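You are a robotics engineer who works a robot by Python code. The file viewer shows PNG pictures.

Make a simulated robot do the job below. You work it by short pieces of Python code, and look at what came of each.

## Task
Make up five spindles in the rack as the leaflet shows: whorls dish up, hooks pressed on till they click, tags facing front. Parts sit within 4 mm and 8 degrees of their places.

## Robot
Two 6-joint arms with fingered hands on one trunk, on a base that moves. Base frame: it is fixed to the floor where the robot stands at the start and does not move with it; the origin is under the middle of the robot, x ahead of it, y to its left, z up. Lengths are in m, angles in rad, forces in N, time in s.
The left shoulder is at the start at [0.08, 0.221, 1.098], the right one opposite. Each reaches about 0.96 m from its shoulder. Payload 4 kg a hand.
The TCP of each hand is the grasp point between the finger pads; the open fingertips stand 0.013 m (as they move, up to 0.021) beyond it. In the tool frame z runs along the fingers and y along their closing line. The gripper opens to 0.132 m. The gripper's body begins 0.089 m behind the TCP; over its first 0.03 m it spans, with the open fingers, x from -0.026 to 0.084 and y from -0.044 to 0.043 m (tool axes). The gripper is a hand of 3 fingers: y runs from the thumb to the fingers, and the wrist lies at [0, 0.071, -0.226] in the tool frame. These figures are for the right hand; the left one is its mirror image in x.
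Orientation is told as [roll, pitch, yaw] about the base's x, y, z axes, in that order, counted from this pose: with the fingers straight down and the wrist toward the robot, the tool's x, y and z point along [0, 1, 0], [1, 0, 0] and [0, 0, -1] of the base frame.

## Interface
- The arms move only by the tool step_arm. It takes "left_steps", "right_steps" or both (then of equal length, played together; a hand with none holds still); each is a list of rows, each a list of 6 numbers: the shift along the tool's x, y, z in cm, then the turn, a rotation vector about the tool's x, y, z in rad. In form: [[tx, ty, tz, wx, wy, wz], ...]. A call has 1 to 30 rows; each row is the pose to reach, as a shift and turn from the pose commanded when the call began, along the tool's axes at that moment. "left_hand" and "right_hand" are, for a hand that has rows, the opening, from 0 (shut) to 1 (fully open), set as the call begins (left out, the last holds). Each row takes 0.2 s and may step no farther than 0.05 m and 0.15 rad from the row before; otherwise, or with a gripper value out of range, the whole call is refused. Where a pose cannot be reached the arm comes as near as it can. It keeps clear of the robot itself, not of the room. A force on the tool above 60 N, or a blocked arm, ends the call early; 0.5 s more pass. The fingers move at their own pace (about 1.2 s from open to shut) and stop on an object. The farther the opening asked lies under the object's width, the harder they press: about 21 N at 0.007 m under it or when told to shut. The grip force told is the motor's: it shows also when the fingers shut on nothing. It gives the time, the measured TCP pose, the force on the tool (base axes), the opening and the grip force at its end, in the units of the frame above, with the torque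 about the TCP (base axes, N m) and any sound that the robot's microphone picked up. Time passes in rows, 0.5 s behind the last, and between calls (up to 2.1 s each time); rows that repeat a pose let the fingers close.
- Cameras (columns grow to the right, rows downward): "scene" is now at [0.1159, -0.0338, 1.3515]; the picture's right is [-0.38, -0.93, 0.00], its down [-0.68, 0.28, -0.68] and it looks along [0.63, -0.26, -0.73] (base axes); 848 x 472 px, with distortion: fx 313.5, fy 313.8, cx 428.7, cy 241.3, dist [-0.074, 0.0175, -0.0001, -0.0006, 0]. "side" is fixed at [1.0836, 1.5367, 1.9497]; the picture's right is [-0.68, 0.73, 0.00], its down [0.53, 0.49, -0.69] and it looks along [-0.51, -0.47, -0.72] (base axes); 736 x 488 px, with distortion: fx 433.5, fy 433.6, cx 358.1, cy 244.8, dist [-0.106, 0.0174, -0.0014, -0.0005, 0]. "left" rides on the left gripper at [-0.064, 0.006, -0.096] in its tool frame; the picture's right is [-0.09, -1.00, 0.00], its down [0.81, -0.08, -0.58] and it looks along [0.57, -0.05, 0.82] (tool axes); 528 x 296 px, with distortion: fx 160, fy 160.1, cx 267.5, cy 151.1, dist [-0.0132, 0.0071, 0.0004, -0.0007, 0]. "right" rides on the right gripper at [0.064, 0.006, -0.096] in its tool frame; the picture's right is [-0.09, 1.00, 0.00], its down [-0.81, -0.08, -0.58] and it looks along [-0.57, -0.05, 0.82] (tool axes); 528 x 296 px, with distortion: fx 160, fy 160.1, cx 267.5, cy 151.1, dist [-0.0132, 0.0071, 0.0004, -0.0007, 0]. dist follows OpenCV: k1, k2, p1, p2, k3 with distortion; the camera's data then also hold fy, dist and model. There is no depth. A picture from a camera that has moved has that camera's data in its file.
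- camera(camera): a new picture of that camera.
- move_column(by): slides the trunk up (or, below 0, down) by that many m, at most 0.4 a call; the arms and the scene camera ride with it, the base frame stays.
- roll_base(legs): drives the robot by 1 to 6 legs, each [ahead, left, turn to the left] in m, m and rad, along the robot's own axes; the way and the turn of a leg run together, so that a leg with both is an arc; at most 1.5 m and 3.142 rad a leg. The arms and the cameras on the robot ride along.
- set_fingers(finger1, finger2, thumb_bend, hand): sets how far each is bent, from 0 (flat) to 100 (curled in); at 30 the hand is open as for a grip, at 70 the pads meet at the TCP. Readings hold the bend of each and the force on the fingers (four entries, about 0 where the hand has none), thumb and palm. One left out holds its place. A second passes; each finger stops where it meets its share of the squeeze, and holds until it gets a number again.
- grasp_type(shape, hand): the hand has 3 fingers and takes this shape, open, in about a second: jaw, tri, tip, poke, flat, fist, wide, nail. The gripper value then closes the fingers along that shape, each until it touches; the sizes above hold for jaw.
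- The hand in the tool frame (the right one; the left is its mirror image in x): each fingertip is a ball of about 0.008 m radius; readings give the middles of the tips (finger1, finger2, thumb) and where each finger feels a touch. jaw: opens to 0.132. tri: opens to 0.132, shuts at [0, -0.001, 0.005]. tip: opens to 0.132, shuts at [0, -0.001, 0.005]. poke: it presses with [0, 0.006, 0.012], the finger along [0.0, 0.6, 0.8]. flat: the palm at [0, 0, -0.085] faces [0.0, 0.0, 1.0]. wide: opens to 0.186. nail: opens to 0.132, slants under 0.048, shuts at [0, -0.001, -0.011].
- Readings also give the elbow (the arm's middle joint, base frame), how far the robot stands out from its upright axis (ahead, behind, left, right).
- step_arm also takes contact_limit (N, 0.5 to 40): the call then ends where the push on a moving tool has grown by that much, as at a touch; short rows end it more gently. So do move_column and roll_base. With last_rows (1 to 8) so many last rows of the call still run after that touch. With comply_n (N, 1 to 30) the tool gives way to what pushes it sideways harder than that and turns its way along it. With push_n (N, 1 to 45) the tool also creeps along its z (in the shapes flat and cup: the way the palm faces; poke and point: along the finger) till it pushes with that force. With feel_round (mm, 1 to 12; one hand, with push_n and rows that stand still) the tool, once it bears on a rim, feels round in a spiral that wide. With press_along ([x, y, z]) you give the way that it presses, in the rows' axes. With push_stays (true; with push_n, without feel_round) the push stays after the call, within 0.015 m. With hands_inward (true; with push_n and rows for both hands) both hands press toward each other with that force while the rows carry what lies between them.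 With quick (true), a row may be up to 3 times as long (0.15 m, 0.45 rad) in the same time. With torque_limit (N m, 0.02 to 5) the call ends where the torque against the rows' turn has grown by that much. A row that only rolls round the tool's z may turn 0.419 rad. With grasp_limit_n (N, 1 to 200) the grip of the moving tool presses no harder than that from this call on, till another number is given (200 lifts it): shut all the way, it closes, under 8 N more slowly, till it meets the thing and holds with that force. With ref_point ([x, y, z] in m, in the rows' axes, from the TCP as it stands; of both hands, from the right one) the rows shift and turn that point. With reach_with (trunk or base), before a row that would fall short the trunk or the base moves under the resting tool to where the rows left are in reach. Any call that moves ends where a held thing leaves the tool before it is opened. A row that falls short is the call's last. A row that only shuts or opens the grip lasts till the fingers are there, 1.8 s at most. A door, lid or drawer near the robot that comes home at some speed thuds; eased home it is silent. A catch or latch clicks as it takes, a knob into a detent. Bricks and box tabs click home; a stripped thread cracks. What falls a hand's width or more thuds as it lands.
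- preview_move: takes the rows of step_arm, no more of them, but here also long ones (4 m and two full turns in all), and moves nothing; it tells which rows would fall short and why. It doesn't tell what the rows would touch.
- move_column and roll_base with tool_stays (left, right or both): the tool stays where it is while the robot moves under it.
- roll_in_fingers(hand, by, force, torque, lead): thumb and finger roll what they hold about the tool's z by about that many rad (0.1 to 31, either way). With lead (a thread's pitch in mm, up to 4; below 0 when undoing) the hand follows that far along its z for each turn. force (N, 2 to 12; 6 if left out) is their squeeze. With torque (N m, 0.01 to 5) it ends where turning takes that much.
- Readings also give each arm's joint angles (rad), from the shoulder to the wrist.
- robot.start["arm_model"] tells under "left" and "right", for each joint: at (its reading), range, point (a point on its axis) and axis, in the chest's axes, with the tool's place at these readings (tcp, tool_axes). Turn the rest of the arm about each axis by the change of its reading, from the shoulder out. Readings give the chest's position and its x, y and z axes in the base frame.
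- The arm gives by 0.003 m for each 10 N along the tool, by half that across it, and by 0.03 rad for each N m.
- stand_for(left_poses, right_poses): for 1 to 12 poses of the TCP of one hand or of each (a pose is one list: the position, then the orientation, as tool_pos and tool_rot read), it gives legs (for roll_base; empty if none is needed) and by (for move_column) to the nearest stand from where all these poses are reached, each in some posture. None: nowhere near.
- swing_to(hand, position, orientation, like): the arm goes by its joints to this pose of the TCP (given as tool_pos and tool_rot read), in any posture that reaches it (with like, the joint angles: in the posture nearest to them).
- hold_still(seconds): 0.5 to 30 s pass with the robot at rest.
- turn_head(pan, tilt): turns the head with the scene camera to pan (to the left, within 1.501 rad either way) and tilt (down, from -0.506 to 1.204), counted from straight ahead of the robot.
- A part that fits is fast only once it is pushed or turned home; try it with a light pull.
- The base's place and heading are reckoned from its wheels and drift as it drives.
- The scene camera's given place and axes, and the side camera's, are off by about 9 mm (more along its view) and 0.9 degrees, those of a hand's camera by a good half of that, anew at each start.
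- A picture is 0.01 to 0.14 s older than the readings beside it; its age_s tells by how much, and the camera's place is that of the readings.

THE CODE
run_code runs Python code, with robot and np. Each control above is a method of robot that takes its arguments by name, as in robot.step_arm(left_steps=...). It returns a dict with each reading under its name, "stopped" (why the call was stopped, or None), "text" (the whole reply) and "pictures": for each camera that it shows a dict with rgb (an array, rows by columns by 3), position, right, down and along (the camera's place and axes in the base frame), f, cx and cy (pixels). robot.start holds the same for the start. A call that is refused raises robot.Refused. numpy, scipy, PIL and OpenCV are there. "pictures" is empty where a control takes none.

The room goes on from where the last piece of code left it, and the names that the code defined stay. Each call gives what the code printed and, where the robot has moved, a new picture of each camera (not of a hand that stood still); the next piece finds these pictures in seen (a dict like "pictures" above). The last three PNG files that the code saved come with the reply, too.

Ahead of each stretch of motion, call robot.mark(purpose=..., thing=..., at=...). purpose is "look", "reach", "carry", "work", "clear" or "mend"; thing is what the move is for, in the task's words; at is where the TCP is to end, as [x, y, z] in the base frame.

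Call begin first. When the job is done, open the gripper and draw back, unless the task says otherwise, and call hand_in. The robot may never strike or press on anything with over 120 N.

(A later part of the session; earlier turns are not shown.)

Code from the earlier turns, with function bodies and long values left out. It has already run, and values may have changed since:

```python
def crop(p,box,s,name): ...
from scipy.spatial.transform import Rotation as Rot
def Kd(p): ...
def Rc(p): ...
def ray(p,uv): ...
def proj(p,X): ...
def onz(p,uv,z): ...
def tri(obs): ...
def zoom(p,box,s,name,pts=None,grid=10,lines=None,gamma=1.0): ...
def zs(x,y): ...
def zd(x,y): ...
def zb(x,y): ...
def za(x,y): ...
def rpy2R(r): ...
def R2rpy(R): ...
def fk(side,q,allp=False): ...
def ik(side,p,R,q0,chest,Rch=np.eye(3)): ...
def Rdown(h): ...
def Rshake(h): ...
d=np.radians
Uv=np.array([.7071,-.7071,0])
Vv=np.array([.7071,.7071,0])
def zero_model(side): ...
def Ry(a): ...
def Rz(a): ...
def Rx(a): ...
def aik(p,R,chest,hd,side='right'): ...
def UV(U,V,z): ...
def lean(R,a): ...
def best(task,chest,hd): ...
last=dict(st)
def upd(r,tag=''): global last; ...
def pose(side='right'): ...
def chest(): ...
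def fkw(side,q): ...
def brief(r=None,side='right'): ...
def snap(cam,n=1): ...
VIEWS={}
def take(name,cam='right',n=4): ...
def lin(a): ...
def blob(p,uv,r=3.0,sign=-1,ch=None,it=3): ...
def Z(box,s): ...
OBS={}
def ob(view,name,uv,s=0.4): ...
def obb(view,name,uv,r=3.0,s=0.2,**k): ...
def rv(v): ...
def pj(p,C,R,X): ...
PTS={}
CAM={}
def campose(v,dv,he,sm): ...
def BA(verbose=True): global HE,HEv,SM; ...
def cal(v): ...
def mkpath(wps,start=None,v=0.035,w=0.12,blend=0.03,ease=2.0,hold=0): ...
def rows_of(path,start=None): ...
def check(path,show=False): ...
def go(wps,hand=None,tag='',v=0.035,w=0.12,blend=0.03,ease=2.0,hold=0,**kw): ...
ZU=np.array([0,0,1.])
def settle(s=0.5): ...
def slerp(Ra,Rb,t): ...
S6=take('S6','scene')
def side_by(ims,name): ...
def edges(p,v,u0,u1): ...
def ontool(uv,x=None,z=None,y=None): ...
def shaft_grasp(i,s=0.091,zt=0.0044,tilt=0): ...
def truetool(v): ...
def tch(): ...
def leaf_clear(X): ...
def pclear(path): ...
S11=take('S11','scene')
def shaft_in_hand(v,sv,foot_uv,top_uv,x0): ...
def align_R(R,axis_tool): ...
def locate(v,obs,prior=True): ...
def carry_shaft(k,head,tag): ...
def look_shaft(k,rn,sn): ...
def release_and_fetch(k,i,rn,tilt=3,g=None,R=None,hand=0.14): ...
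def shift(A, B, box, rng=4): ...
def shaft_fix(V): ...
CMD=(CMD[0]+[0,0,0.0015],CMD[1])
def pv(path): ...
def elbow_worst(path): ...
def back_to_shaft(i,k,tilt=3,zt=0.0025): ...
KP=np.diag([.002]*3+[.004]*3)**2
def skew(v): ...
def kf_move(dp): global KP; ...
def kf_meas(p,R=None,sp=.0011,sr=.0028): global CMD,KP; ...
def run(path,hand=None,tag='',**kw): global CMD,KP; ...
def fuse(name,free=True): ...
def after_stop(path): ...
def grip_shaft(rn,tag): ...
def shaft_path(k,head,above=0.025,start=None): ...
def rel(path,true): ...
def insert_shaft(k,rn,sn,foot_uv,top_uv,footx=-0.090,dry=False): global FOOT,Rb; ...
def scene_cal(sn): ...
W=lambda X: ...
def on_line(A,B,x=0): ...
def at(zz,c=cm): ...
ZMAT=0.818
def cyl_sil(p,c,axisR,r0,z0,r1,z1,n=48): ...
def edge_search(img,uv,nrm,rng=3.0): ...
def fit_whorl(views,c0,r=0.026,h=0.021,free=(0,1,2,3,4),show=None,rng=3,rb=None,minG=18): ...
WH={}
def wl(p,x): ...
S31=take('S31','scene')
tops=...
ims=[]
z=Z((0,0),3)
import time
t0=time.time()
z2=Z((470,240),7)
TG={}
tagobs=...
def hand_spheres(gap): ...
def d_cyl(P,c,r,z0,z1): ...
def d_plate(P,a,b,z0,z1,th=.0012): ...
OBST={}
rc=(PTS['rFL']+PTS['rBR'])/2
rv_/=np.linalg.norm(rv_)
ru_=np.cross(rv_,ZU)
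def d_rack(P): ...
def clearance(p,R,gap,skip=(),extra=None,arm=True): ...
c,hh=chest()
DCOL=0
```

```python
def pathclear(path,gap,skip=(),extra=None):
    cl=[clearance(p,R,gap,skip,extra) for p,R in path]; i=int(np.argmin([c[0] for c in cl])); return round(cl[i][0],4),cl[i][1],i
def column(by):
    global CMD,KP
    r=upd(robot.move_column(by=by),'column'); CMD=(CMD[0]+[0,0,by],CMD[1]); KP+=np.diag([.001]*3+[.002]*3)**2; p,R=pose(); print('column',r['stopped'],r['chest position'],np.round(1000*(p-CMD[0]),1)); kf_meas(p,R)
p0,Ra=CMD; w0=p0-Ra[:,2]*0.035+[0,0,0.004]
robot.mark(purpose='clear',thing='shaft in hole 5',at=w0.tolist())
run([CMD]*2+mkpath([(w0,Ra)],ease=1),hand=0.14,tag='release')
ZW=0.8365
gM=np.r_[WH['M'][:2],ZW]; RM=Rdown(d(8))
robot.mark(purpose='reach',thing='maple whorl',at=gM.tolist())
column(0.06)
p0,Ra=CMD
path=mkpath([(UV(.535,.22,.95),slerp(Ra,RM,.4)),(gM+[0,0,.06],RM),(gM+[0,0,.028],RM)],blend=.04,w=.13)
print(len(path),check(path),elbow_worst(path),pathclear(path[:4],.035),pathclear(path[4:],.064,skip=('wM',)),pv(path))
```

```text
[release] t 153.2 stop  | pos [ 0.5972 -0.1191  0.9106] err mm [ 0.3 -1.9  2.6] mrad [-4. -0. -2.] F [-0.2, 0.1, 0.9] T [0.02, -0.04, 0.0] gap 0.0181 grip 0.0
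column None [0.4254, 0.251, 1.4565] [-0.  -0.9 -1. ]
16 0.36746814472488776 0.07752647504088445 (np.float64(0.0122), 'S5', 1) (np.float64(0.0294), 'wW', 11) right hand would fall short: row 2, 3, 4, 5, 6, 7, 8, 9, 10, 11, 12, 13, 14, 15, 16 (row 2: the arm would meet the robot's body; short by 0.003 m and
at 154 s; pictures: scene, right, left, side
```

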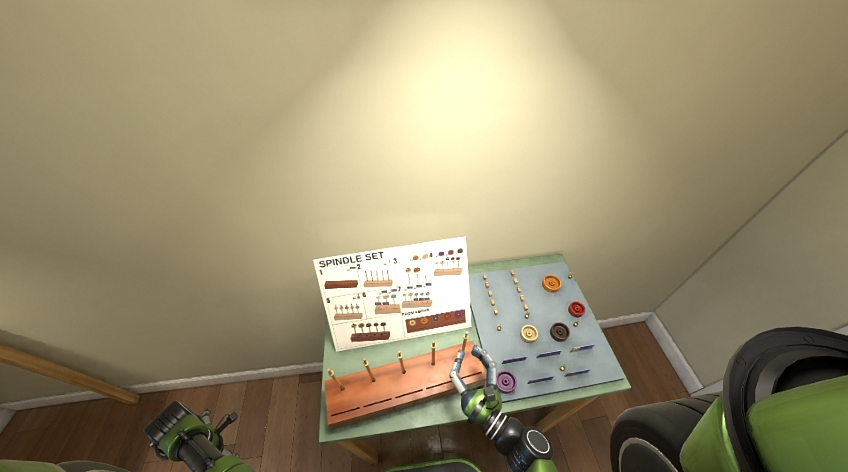

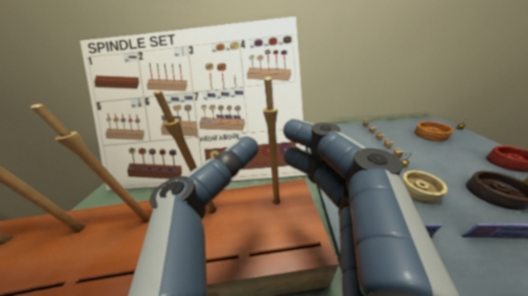

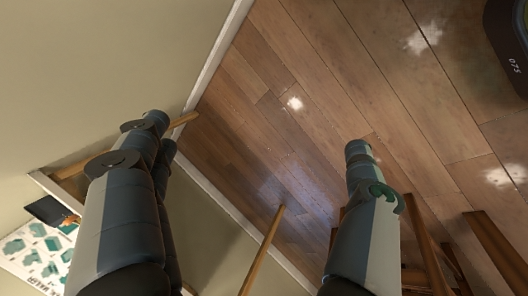

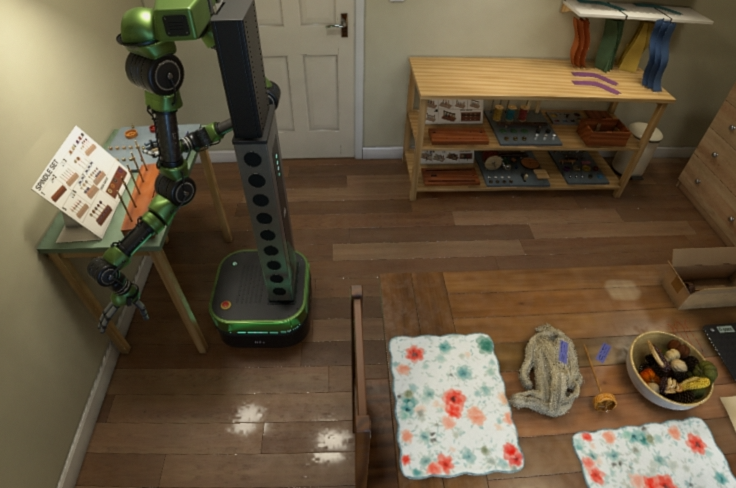

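```python
R32=take('R32');fuse('R32'); S32=take('S32','scene')
def plen(path,start=None):
    s=start or CMD; L=0; 
    for p,R in path: L+=np.linalg.norm(p-s[0])+0.15*np.linalg.norm(Rot.from_matrix(s[1].T@R).as_rotvec()); s=(p,R)
    return L
p0,Ra=CMD; cands=[]
def Rpitch(h,pt): return Rshake(d(h))@Ry(-d(pt))
print(Rpitch(-42,90)[:,2],np.abs(Rpitch(-42,90)-Rdown(d(48))).max())
for U1,V1,z1_ in [(.51,.31,.965),(.52,.29,.96),(.515,.28,.965),(.53,.27,.96)]:
  for h1 in (-45,-55,-65,-75):
    for pt in (25,40,55):
      for U2,V2,pt2 in [(.58,.21,70),(.60,.2,60)]:
        wps=[(UV(U1,V1,z1_),Rpitch(h1,pt)),(UV(U2,V2,.925),Rpitch(-80,pt2)),(gM+[0,0,.05],RM),(gM+[0,0,.028],RM)]
        path=mkpath(wps,blend=.04,w=.13); e=elbow_worst(path)
        if e<-0.002: cands.append((plen(path),e,wps,(U1,V1,h1,pt,U2,pt2)))
cands.sort(key=lambda c:c[0]); print(len(cands))
for L,e,wps,prm in cands[:8]:
    path=mkpath(wps,blend=.04,w=.13); print(round(L,3),round(e,3),prm,len(path),check(path),pathclear(path,.064,skip=('wM',)),pv(path)[:60])
```

```text
[ 0. -0. -1.] 2.220446049250313e-16
54
rows 17 margin 0.26 max joint step 0.59
0.529 -0.021 (0.52, 0.29, -75, 55, 0.58, 70) 17 0.25547605525033923 (np.float64(-0.0138), 'S5', 9) every row is in reach
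rows 17 margin 0.31 max joint step 0.48
0.53 -0.009 (0.52, 0.29, -65, 40, 0.58, 70) 17 0.3086265916236739 (np.float64(-0.0053), 'S5', 8) every row is in reach
rows 18 margin 0.24 max joint step 0.78
0.53 -0.023 (0.51, 0.31, -75, 55, 0.58, 70) 18 0.2382751028271861 (np.float64(-0.0148), 'S5', 10) every row is in reach
rows 17 margin 0.29 max joint step 0.65
0.53 -0.015 (0.51, 0.31, -65, 40, 0.58, 70) 17 0.2888349530638443 (np.float64(-0.0077), 'S5', 8) every row is in reach
0.531 -0.014 (0.52, 0.29, -65, 55, 0.58, 70) 17 0.254862130915142 (np.float64(-0.008), 'S5', 9) every row is in reach
rows 17 margin 0.27 max joint step 0.47
0.531 -0.02 (0.53, 0.27, -75, 55, 0.58, 70) 17 0.26675547692859025 (np.float64(-0.0052), 'S5', 8) every row is in reach
0.531 -0.003 (0.53, 0.27, -65, 40, 0.58, 70) 17 0.3185845552453781 (np.float64(-0.0022), 'S5', 4) every row is in reach
0.531 -0.016 (0.51, 0.31, -65, 55, 0.58, 70) 18 0.23024196017436926 (np.float64(-0.0094), 'S5', 10) every row is in reach
at 154 s; pictures: scene, side
```

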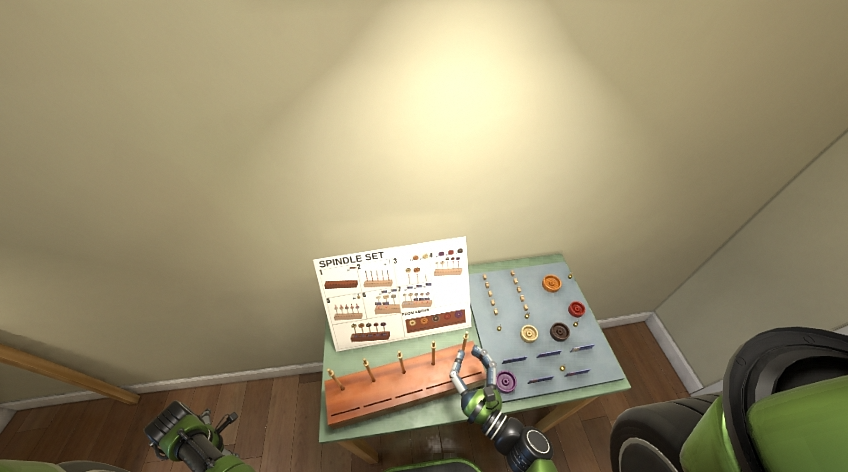

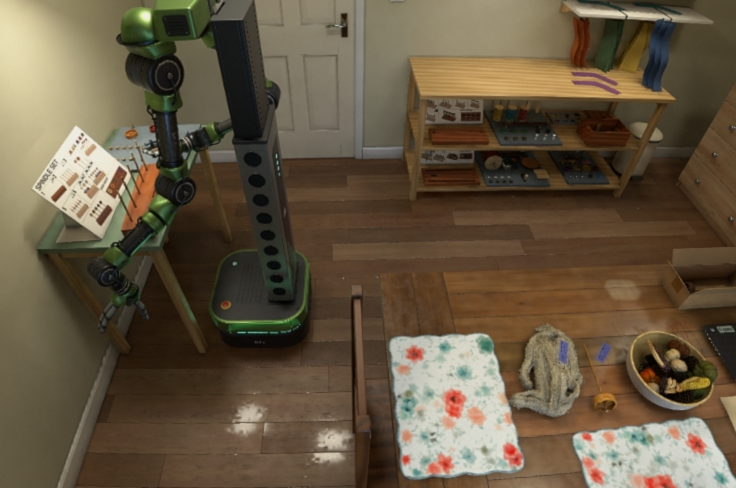

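```python
def d_leaf(P):
    U,V,z=P@Uv,P@Vv,P[:,2]; a=(0.64+(z-0.80)*0.56-U)*0.87; b=np.maximum(0.272-V,V-0.70); c=z-1.065
    Q=np.c_[a,b,c]; return np.linalg.norm(np.maximum(Q,0),axis=1)+np.minimum(Q.max(1),0)
OBST['leaf']=(d_leaf,)
def clear_many(path,gaps,skip=(),extra=None):
    c,h=chest(); PP=[];rr=[];info=[]; q=np.array(last['right_joint angles']); cache={}
    for (p,R),gap in zip(path,gaps):
        if gap not in cache: S=hand_spheres(gap); cache[gap]=S if extra is None else np.r_[S,extra]
        S=cache[gap]; os_=aik(p,R,c,h)
        if not os_: return None
        o=min(os_,key=lambda o:np.abs(o['q']-q).sum()); js=np.abs(o['q']-q).max(); q=o['q']
        PP.append(np.r_[p+S[:,:3]@R.T,np.linspace(o['E'],o['W'],6)]); rr.append(np.r_[S[:,3],[.07,.055,.048,.048,.055,.055]])
        U,V=o['E']@Uv-EU,o['E']@Vv-EV; info.append((o['margin'],V-0.278-max(0,U-0.07),js))
    P=np.concatenate(PP); r=np.concatenate(rr); D=np.min([f[0](P,*f[1:]) for n,f in OBST.items() if n not in skip],0)-r
    return D.reshape(len(path),-1).min(1),np.array(info)
EU=EV=0
def optimise(mids,tail,gap,skip=(),extra=None,head=(),want=0.025,iters=700,seed=0,gap0=None,sig=1.0):
    rng=np.random.default_rng(seed); n=len(mids)
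    def build(x): return list(head)+[(mids[i][0]+x[6*i:6*i+3],rv(x[6*i+3:6*i+6])@mids[i][1]) for i in range(n)]+list(tail)
    def poly(w):
        s=CMD; out=[]
        for b in w:
            m=max(2,int(np.ceil(max(np.linalg.norm(b[0]-s[0])/.035,np.linalg.norm(Rot.from_matrix(s[1].T@b[1]).as_rotvec())/.2))))
            wv=Rot.from_matrix(s[1].T@b[1]).as_rotvec(); ts=np.linspace(0,1,m+1)[1:]; Rs=Rot.from_rotvec(ts[:,None]*wv).as_matrix()
            out+=[(s[0]+(b[0]-s[0])*t,s[1]@Q) for t,Q in zip(ts,Rs)]; s=b
        return out
    def cost(x):
        path=poly(build(x)); gaps=[gap if gap0 is None else round(gap0+(gap-gap0)*min(1,i/4),3) for i in range(len(path))]; r=clear_many(path,gaps,skip,extra)
        if r is None: return 99
        D,I=r; w=np.minimum(want,0.006+0.3*np.array([min(np.linalg.norm(p-CMD[0]),np.linalg.norm(p-path[-1][0])) for p,R in path]))
        return plen(path)+30*np.clip(w-D,0,None).max()+30*np.clip(I[:,1]+.006,0,None).max()+3*np.clip(.12-I[:,0],0,None).max()+.5*np.clip(I[:,2]-.45,0,None).max()
    x=np.zeros(6*n); c=cost(x); s=sig; sc=np.tile([.015]*3+[.1]*3,n)
    for it in range(iters):
        y=x+s*sc*rng.normal(size=6*n)*(rng.random(6*n)<.5); cy=cost(y)
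        if cy<c: x,c=y,cy; s=min(s*1.3,1.5)
        else: s=max(s*.97,.08)
    w=build(x); print('cost',round(c,3),'len',round(plen(poly(w)),3)); return w
t0=time.time()
wps=optimise([(UV(.48,.28,.965),Rpitch(-60,45)),(UV(.55,.19,.925),Rpitch(-70,70))],[(gM+[0,0,.05],RM),(gM+[0,0,.028],RM)],.064,gap0=.018,iters=1200)
path=mkpath(wps,blend=.03,w=.11); print(time.time()-t0,len(path),check(path,True),elbow_worst(path),pathclear(path,.064),pv(path))
```

```text
cost 0.546 len 0.546
[0.506 0.336 0.967] [ 0.03 -0.71  0.    1.86  1.96 -0.84 -0.55] E [-0.01  0.26  1.15] W [0.28 0.26 0.97]
[0.507 0.326 0.964] [ 0.04 -0.73  0.    1.91  1.89 -0.78 -0.44] E [-0.02  0.27  1.15] W [0.28 0.26 0.99]
[0.508 0.314 0.96 ] [ 0.05 -0.75  0.    1.97  1.75 -0.7  -0.26] E [-0.02  0.27  1.16] W [0.28 0.26 1.  ]
[0.509 0.302 0.956] [ 0.06 -0.76  0.    2.03  1.59 -0.64 -0.04] E [-0.03  0.27  1.16] W [0.29 0.25 1.02]
[0.511 0.289 0.953] [ 0.06 -0.76  0.    2.08  1.38 -0.61  0.21] E [-0.03  0.27  1.16] W [0.29 0.25 1.04]
[0.512 0.277 0.949] [ 0.07 -0.76  0.    2.13  1.15 -0.6   0.48] E [-0.03  0.27  1.16] W [0.3  0.25 1.05]
[0.515 0.265 0.944] [ 0.07 -0.73  0.    2.16  0.93 -0.63  0.74] E [-0.02  0.27  1.15] W [0.31 0.25 1.07]
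[0.52  0.252 0.939] [ 0.07 -0.7   0.    2.18  0.75 -0.67  0.98] E [-0.01  0.27  1.14] W [0.33 0.25 1.08]
[0.527 0.239 0.934] [ 0.07 -0.65  0.    2.19  0.61 -0.73  1.19] E [0.01 0.27 1.13] W [0.35 0.25 1.09]
[0.534 0.226 0.929] [ 0.08 -0.59  0.    2.19  0.49 -0.82  1.36] E [0.02 0.27 1.12] W [0.37 0.25 1.1 ]
[0.541 0.213 0.924] [ 0.13 -0.53  0.    2.18  0.46 -0.93  1.46] E [0.05 0.28 1.11] W [0.39 0.24 1.1 ]
[0.547 0.2   0.919] [ 0.2  -0.46  0.    2.16  0.49 -1.06  1.49] E [0.07 0.28 1.1 ] W [0.41 0.22 1.11]
[0.554 0.188 0.914] [ 0.28 -0.39  0.    2.13  0.53 -1.19  1.53] E [0.1  0.29 1.1 ] W [0.43 0.2  1.12]
[0.561 0.176 0.909] [ 0.34 -0.31  0.    2.08  0.56 -1.3   1.58] E [0.13 0.28 1.09] W [0.45 0.17 1.12]
[0.568 0.163 0.904] [ 0.39 -0.23  0.    2.02  0.6  -1.4   1.63] E [0.16 0.28 1.08] W [0.48 0.15 1.12]
[0.575 0.151 0.898] [ 0.44 -0.15  0.    1.95  0.63 -1.49  1.68] E [0.19 0.27 1.08] W [0.5  0.13 1.12]
[0.582 0.139 0.893] [ 0.47 -0.07  0.    1.86  0.66 -1.56  1.74] E [0.21 0.25 1.08] W [0.52 0.1  1.12]
[0.589 0.126 0.888] [ 0.51  0.02  0.    1.76  0.68 -1.62  1.79] E [0.24 0.24 1.08] W [0.54 0.07 1.11]
[0.592 0.122 0.872] [ 0.52  0.04  0.    1.69  0.69 -1.6   1.77] E [0.25 0.23 1.08] W [0.55 0.07 1.1 ]
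[0.592 0.122 0.864] [ 0.52  0.04  0.    1.66  0.69 -1.58  1.76] E [0.25 0.23 1.08] W [0.55 0.07 1.09]
rows 20 margin 0.37 max joint step 0.27
20.29386830329895 20 0.3742688932663132 0.004171068874752798 (np.float64(0.0104), 'S5', 3) every row is in reach
at 154 s; pictures: scene, side
```

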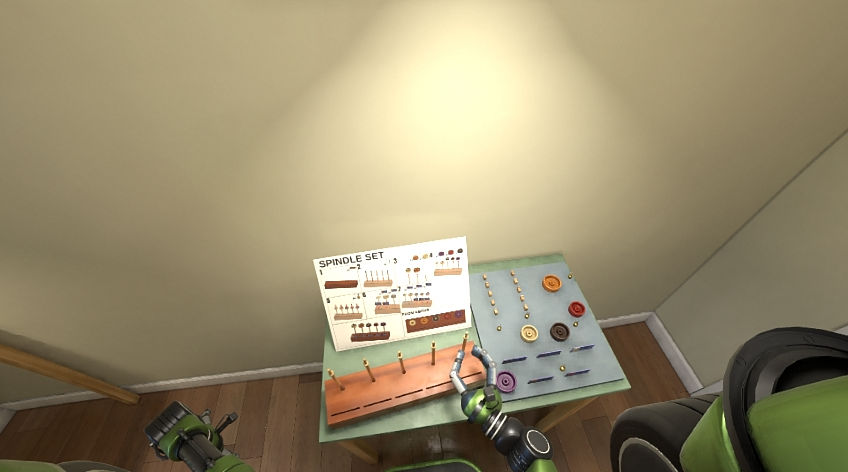

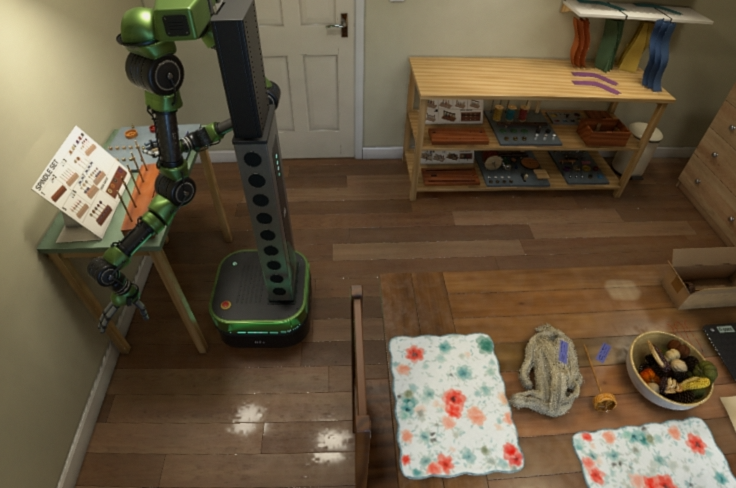

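```python
run(path,hand=.063/.132,tag='above maple'); tch()
R33=take('R33');fuse('R33'); p=cal('R33')
zoom(R33,(0,0,528,296),2.8,'a.png',grid=20,gamma=.7,lines=wl(p,WH['M']),pts=proj(p,np.array([PTS[n] for n in PTS if n[0] in 'kwhT' and (PTS[n]-p['position'])@p['along']>.03])))
```

```text
[above maple] t 159.0 stop  | pos [ 0.5061 -0.333   0.8648] err mm [ 1.3 -1.1  0.3] mrad [ 5.  1. -1.] F [0.7, 0.2, -0.5] T [0.01, -0.01, 0.02] gap 0.0628 grip 0.1
touch None tips [[0.0119, 0.0392, 0.0042], [-0.0119, 0.0394, 0.0046], [-0.0002, -0.0393, 0.0045]] ff [0.0, 0.1, 0.1, 0.0, 0.0, 0.1] gap 0.0628 grip 0.1
at 159 s; pictures: scene, right, side, a.png
```

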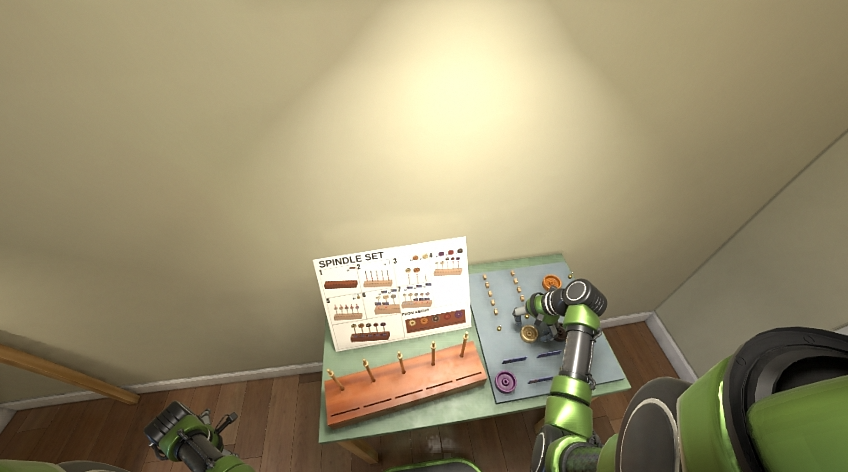

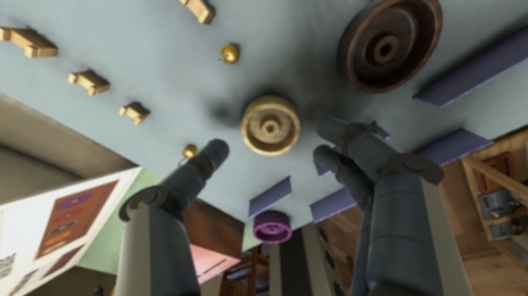

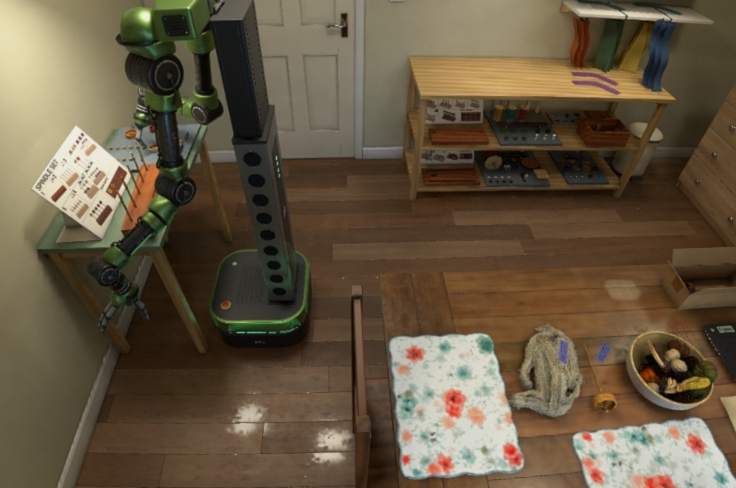

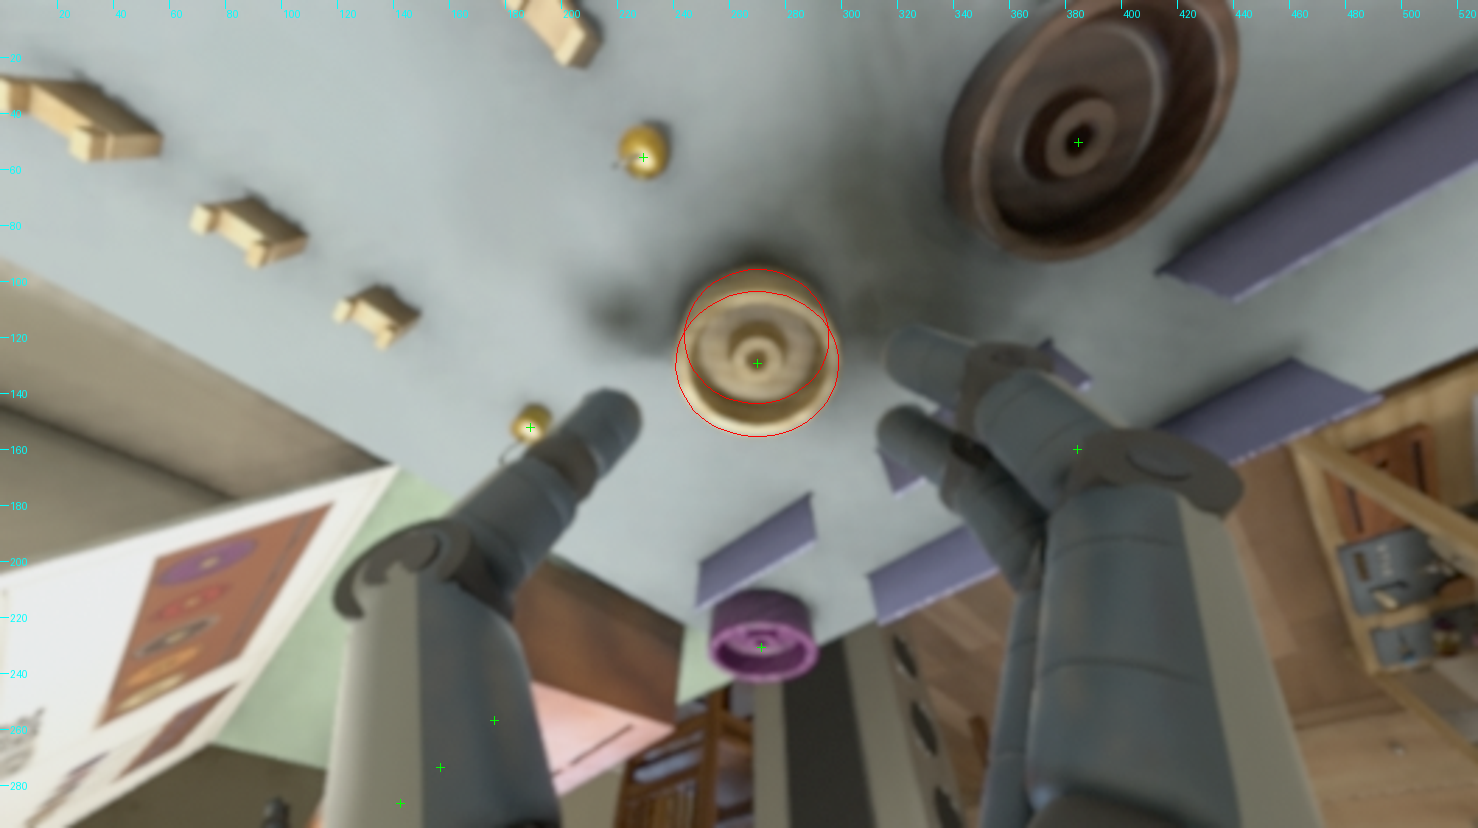

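```python
import inspect
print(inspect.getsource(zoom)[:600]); print(list(VIEWS.keys())); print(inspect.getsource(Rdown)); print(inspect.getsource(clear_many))
v=VIEWS['R33']; print(v.keys())
zoom(v,(0,0,528,296),2.5,'a.png',grid=50)
zoom(VIEWS['S32'],(0,0,848,472),1.8,'b.png',grid=50)
```

```text
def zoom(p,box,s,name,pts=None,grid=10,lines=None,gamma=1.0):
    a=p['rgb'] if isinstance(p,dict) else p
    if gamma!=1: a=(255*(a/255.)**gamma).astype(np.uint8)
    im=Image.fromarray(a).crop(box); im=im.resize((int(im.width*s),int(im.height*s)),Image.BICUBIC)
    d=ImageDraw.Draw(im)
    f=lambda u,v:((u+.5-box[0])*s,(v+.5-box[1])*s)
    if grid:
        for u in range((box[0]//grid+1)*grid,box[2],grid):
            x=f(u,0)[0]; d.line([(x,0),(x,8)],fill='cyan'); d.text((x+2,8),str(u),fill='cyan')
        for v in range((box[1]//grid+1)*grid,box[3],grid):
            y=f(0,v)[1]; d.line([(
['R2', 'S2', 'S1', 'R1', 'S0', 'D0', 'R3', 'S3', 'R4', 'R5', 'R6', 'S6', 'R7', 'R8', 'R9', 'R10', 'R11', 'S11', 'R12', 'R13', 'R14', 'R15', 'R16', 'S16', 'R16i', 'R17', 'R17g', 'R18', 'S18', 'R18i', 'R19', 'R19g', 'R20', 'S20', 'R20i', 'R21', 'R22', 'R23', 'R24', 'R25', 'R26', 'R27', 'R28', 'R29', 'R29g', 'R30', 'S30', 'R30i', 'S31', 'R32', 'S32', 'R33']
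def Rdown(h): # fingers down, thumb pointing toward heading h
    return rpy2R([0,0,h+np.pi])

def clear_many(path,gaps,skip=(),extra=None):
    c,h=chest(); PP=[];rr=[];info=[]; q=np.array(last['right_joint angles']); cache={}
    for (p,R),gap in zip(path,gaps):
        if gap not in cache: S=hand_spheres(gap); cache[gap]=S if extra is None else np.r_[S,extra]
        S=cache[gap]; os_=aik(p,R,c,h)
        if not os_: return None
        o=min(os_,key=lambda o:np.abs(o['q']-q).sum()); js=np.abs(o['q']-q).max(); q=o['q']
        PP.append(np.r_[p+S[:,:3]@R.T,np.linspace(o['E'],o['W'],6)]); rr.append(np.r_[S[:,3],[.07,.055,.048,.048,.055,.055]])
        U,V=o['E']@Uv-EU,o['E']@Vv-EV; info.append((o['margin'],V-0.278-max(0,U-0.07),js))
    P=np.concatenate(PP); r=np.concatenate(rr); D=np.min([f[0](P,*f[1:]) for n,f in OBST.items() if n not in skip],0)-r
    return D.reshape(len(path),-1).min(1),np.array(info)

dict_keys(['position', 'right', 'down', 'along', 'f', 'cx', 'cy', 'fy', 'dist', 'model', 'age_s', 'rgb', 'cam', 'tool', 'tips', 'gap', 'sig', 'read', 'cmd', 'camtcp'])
at 159 s; pictures: a.png, b.png
```

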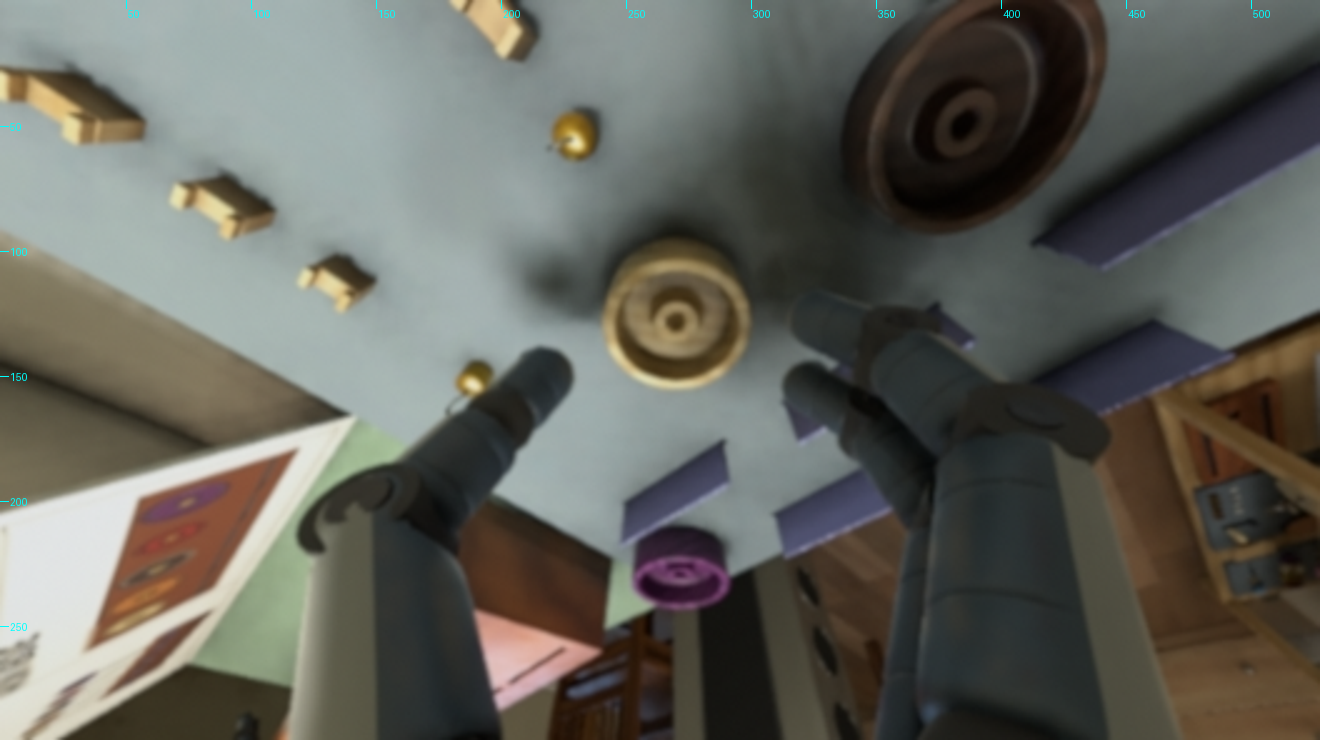

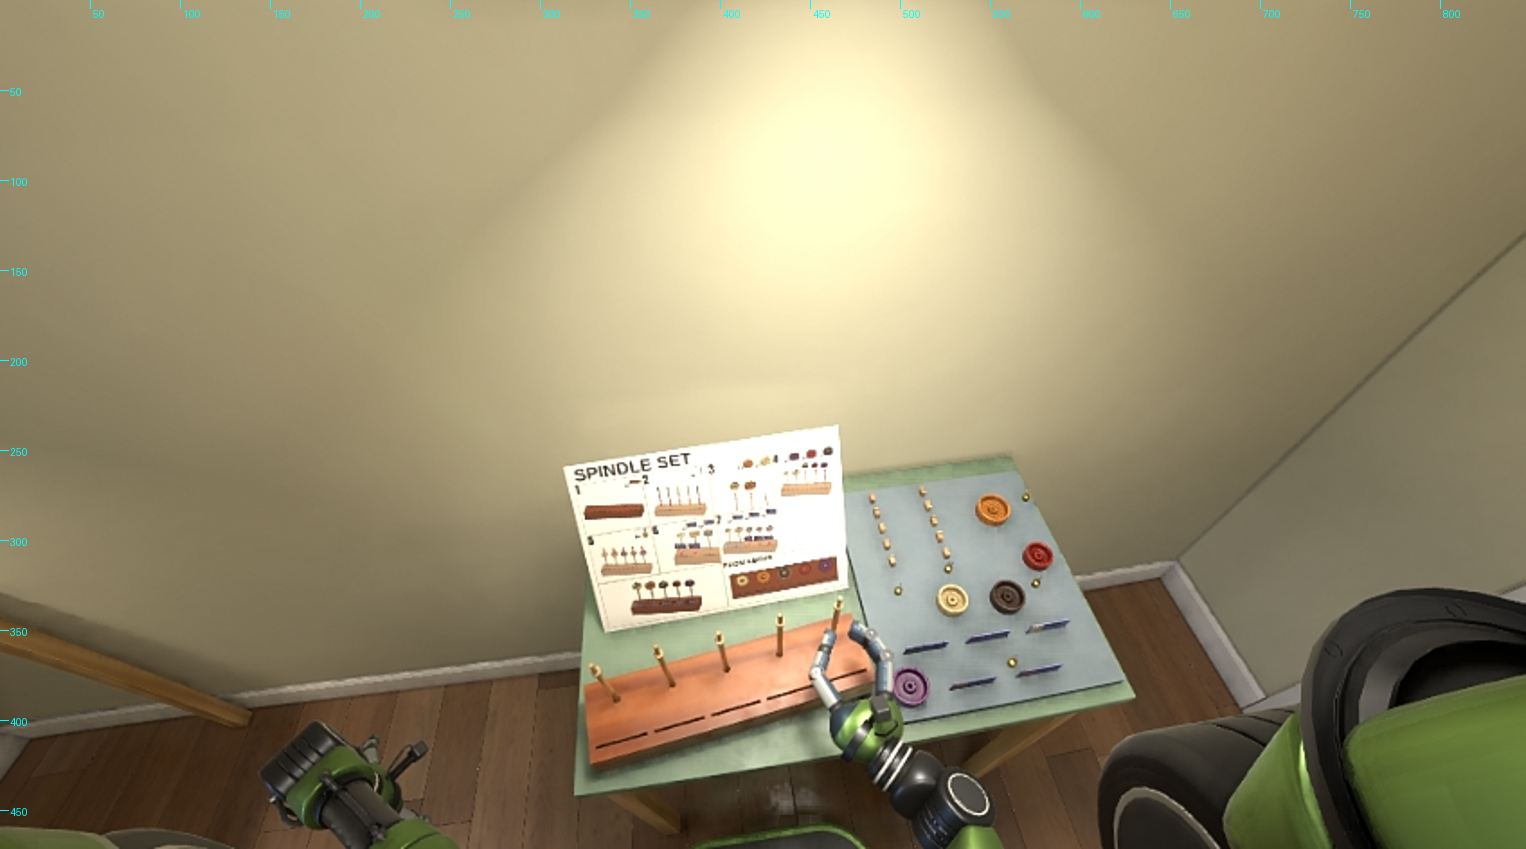

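```python
take('S33','scene',n=8)
print(gM, np.round(RM,3))
r=go([(gM,RM)],v=0.012,ease=1.5,hold=1,tag='down M')
r=run([CMD]*7,hand=0.0,grasp_limit_n=10,tag='close M'); tch()
take('R34'); fuse('R34',free=False)
zoom(VIEWS['R34'],(200,90,340,230),6,'a.png',grid=10)
zoom(VIEWS['S33'],(310,310,500,420),7,'b.png',grid=10)
```

```text
[ 0.5048 -0.3319  0.8365] [[ 0.139 -0.99   0.   ]
 [-0.99  -0.139  0.   ]
 [ 0.     0.    -1.   ]]
[down M] t 160.1 stop  | pos [ 0.5041 -0.3319  0.8378] err mm [-0.7 -0.   1.3] mrad [ 3.  0. -1.] F [-0.2, 0.5, 0.0] T [-0.02, 0.03, 0.02] gap 0.0628 grip 0.0
[close M] t 162.6 stop  | pos [ 0.5037 -0.3321  0.8375] err mm [-0.9 -0.3  0.7] mrad [ 3.  0. -1.] F [0.0, 0.0, 0.6] T [0.0, 0.0, 0.01] gap 0.0443 grip 10.0
touch [[0.0091, 0.0252, 0.0052], [-0.009, 0.0243, 0.0042], [0.0002, -0.0224, 0.0037]] tips [[0.0119, 0.0311, 0.0059], [-0.0122, 0.0292, 0.0051], [-0.0003, -0.0301, 0.0045]] ff [5.0, 5.0, 0.0, 0.0, 9.9, 0.0] gap 0.0443 grip 10.0
at 163 s; pictures: scene, right, side, a.png, b.png
```

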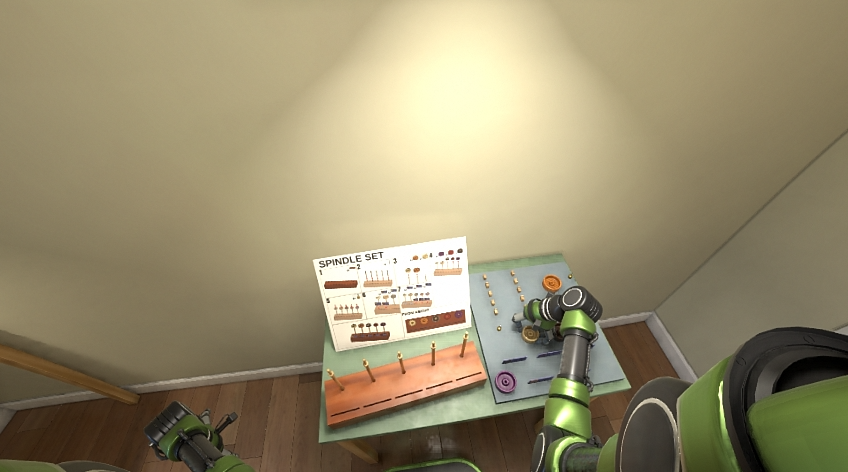

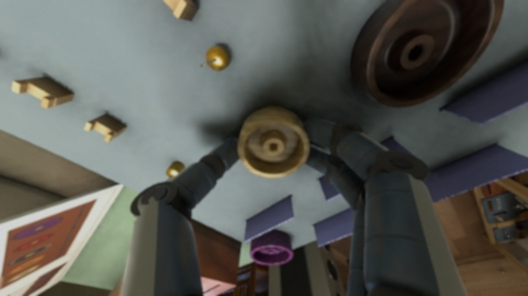

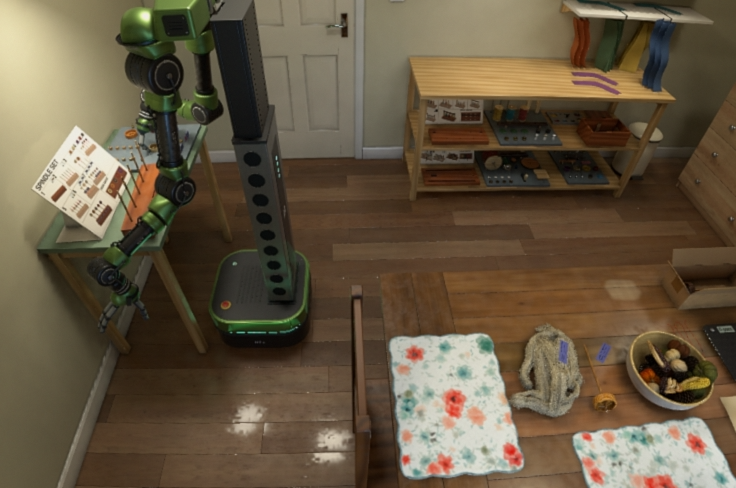

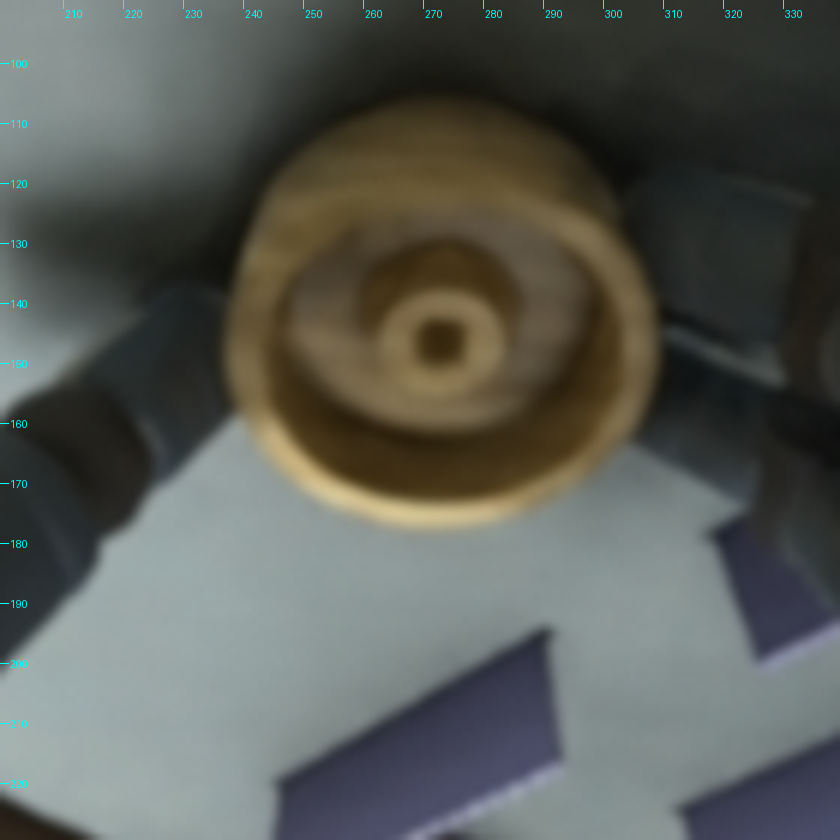

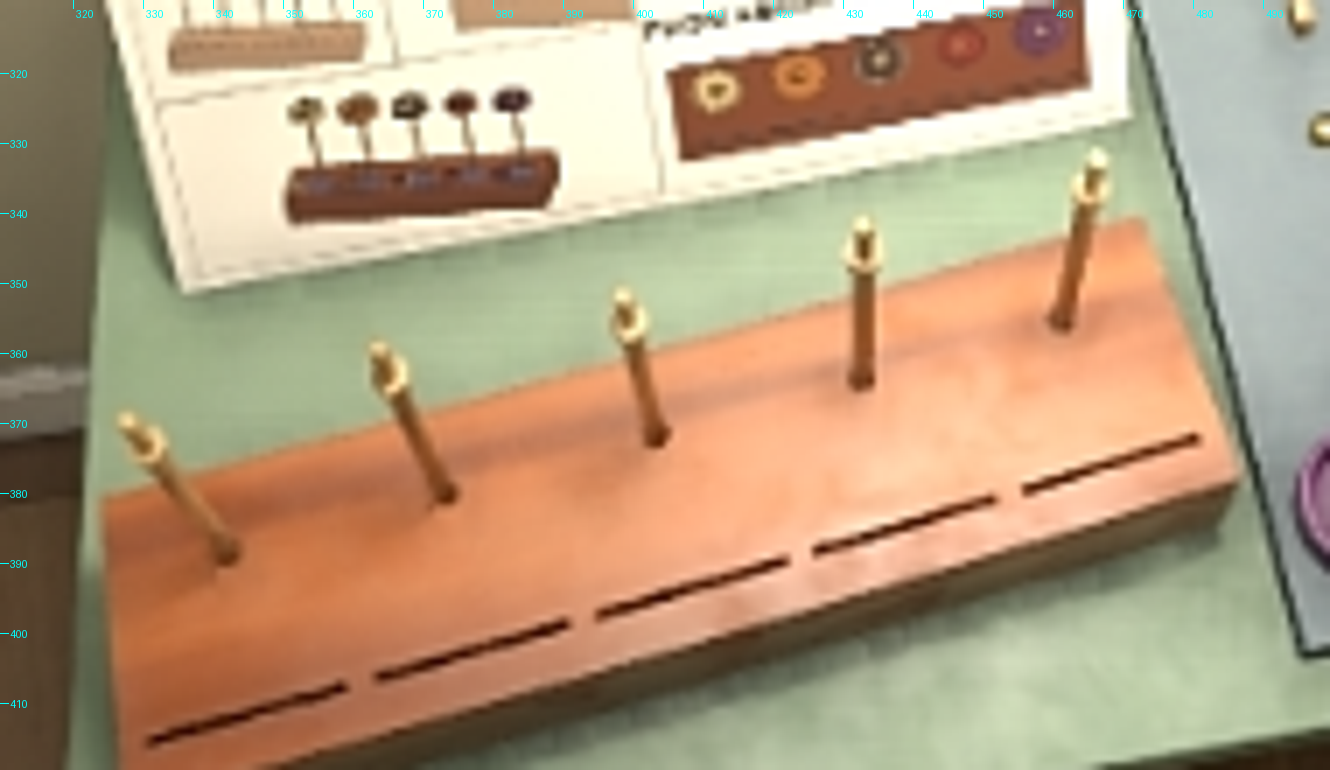

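```python
uv=blob(VIEWS['R34'],(273,146.5),r=6); print(uv, ontool(uv,z=0.003))
for v in ['S30','S31','S32','S33']:
    print(v,VIEWS[v]['position'],VIEWS[v]['along'], v in CAM)
print([ (o[0],o[1],np.round(o[2],1).tolist(),o[3]) if not isinstance(OBS,dict) else (o,OBS[o]) for o in OBS if str(o[1]).startswith('T') or o[0] in('S31','S32')])
```

```text
[273.033  146.5916] [0.0004 0.0025 0.003 ]
S30 [0.4988 0.1608 1.6476] [ 0.3946 -0.5285 -0.7517] False
S31 [0.4987 0.161  1.6475] [ 0.3947 -0.5286 -0.7516] True
S32 [0.499  0.1609 1.7069] [ 0.3946 -0.5285 -0.7516] False
S33 [0.4995 0.1594 1.7068] [ 0.3943 -0.5279 -0.7522] False
[(('R16', 'T1'), (array([163.6,  85.8]), 0.3)), (('R18', 'T1'), (array([83.9, 91.6]), 0.3)), (('R18', 'T2'), (array([158. ,  89.5]), 0.3)), (('R20', 'T2'), (array([66.7, 98.2]), 0.3)), (('R20', 'T3'), (array([145. ,  96.4]), 0.3)), (('R30', 'T4'), (array([124.6, 105.1]), 0.3)), (('S31', 'T1'), (array([320.7, 359.3]), 0.25)), (('S31', 'T2'), (array([358.9, 348.5]), 0.25)), (('S31', 'T3'), (array([396.3, 340.8]), 0.25)), (('S31', 'T4'), (array([433.1, 330.2]), 0.25)), (('S31', 'wP'), (array([509.5401, 373.6136]), 0.3)), (('S31', 'wM'), (array([533.5955, 324.    ]), 0.3)), (('S31', 'wW'), (array([566.2905, 321.8863]), 0.3)), (('S31', 'wC'), (array([556.625 , 272.0874]), 0.3)), (('S31', 'wR'), (array([583.5739, 298.5177]), 0.3)), (('S31', 'k1'), (array([502.0649, 318.6167]), 0.4)), (('S31', 'k2'), (array([530.9157, 306.1713]), 0.4)), (('S31', 'k3'), (array([569.046 , 360.0772]), 0.4)), (('S31', 'k4'), (array([582.2065, 314.5361]), 0.4)), (('S31', 'k5'), (array([575.2801, 265.5662]), 0.4)), (('S31', 'l1L'), (array([324.1429, 409.4049]), 0.4)), (('S31', 'l1R'), (array([354.8144, 401.156 ]), 0.4)), (('S31', 'l2L'), (array([358.9194, 400.0867]), 0.4)), (('S31',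 'l2R'), (array([388.5962, 391.8509]), 0.4)), (('S31', 'l3L'), (array([392.6199, 390.6166]), 0.4)), (('S31', 'l3R'), (array([421.534 , 382.1396]), 0.4)), (('S31', 'l4L'), (array([425.1849, 381.1352]), 0.4))]
at 163 s; pictures: none, as the robot has not moved
```

```python
print([n for v,n in OBS if v=='S31'])
p=cal('S33')
names=['T1','T2','T3','T4','h1','h2','h3','h4','h5','l1L','l1R','l3L','l3R','l5L','l5R','rFL','rFR','rBL','rBR']
P=proj(p,np.array([PTS[n] for n in names])); print(dict(zip(names,np.round(P,1).tolist())))
a=zoom(VIEWS['S33'],(318,325,408,425),12,'a.png',pts=P,grid=5)
b=zoom(VIEWS['S33'],(400,320,490,410),12,'b.png',pts=P,grid=5)
```

```text
['T1', 'T2', 'T3', 'T4', 'wP', 'wM', 'wW', 'wC', 'wR', 'k1', 'k2', 'k3', 'k4', 'k5', 'l1L', 'l1R', 'l2L', 'l2R', 'l3L', 'l3R', 'l4L']
{'T1': [327.4, 369.6], 'T2': [363.3, 359.0], 'T3': [398.3, 351.7], 'T4': [432.9, 341.4], 'h1': [342.3, 388.3], 'h2': [373.2, 380.0], 'h3': [403.3, 371.7], 'h4': [432.7, 363.5], 'h5': [461.1, 355.3], 'l1L': [330.3, 415.5], 'l1R': [359.1, 407.5], 'l3L': [394.6, 397.4], 'l3R': [422.0, 389.4], 'l5L': [455.2, 379.6], 'l5R': [481.2, 371.8], 'rFL': [327.3, 424.3], 'rFR': [486.9, 377.5], 'rBL': [323.6, 380.4], 'rBR': [472.5, 340.3]}
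at 163 s; pictures: a.png, b.png
```

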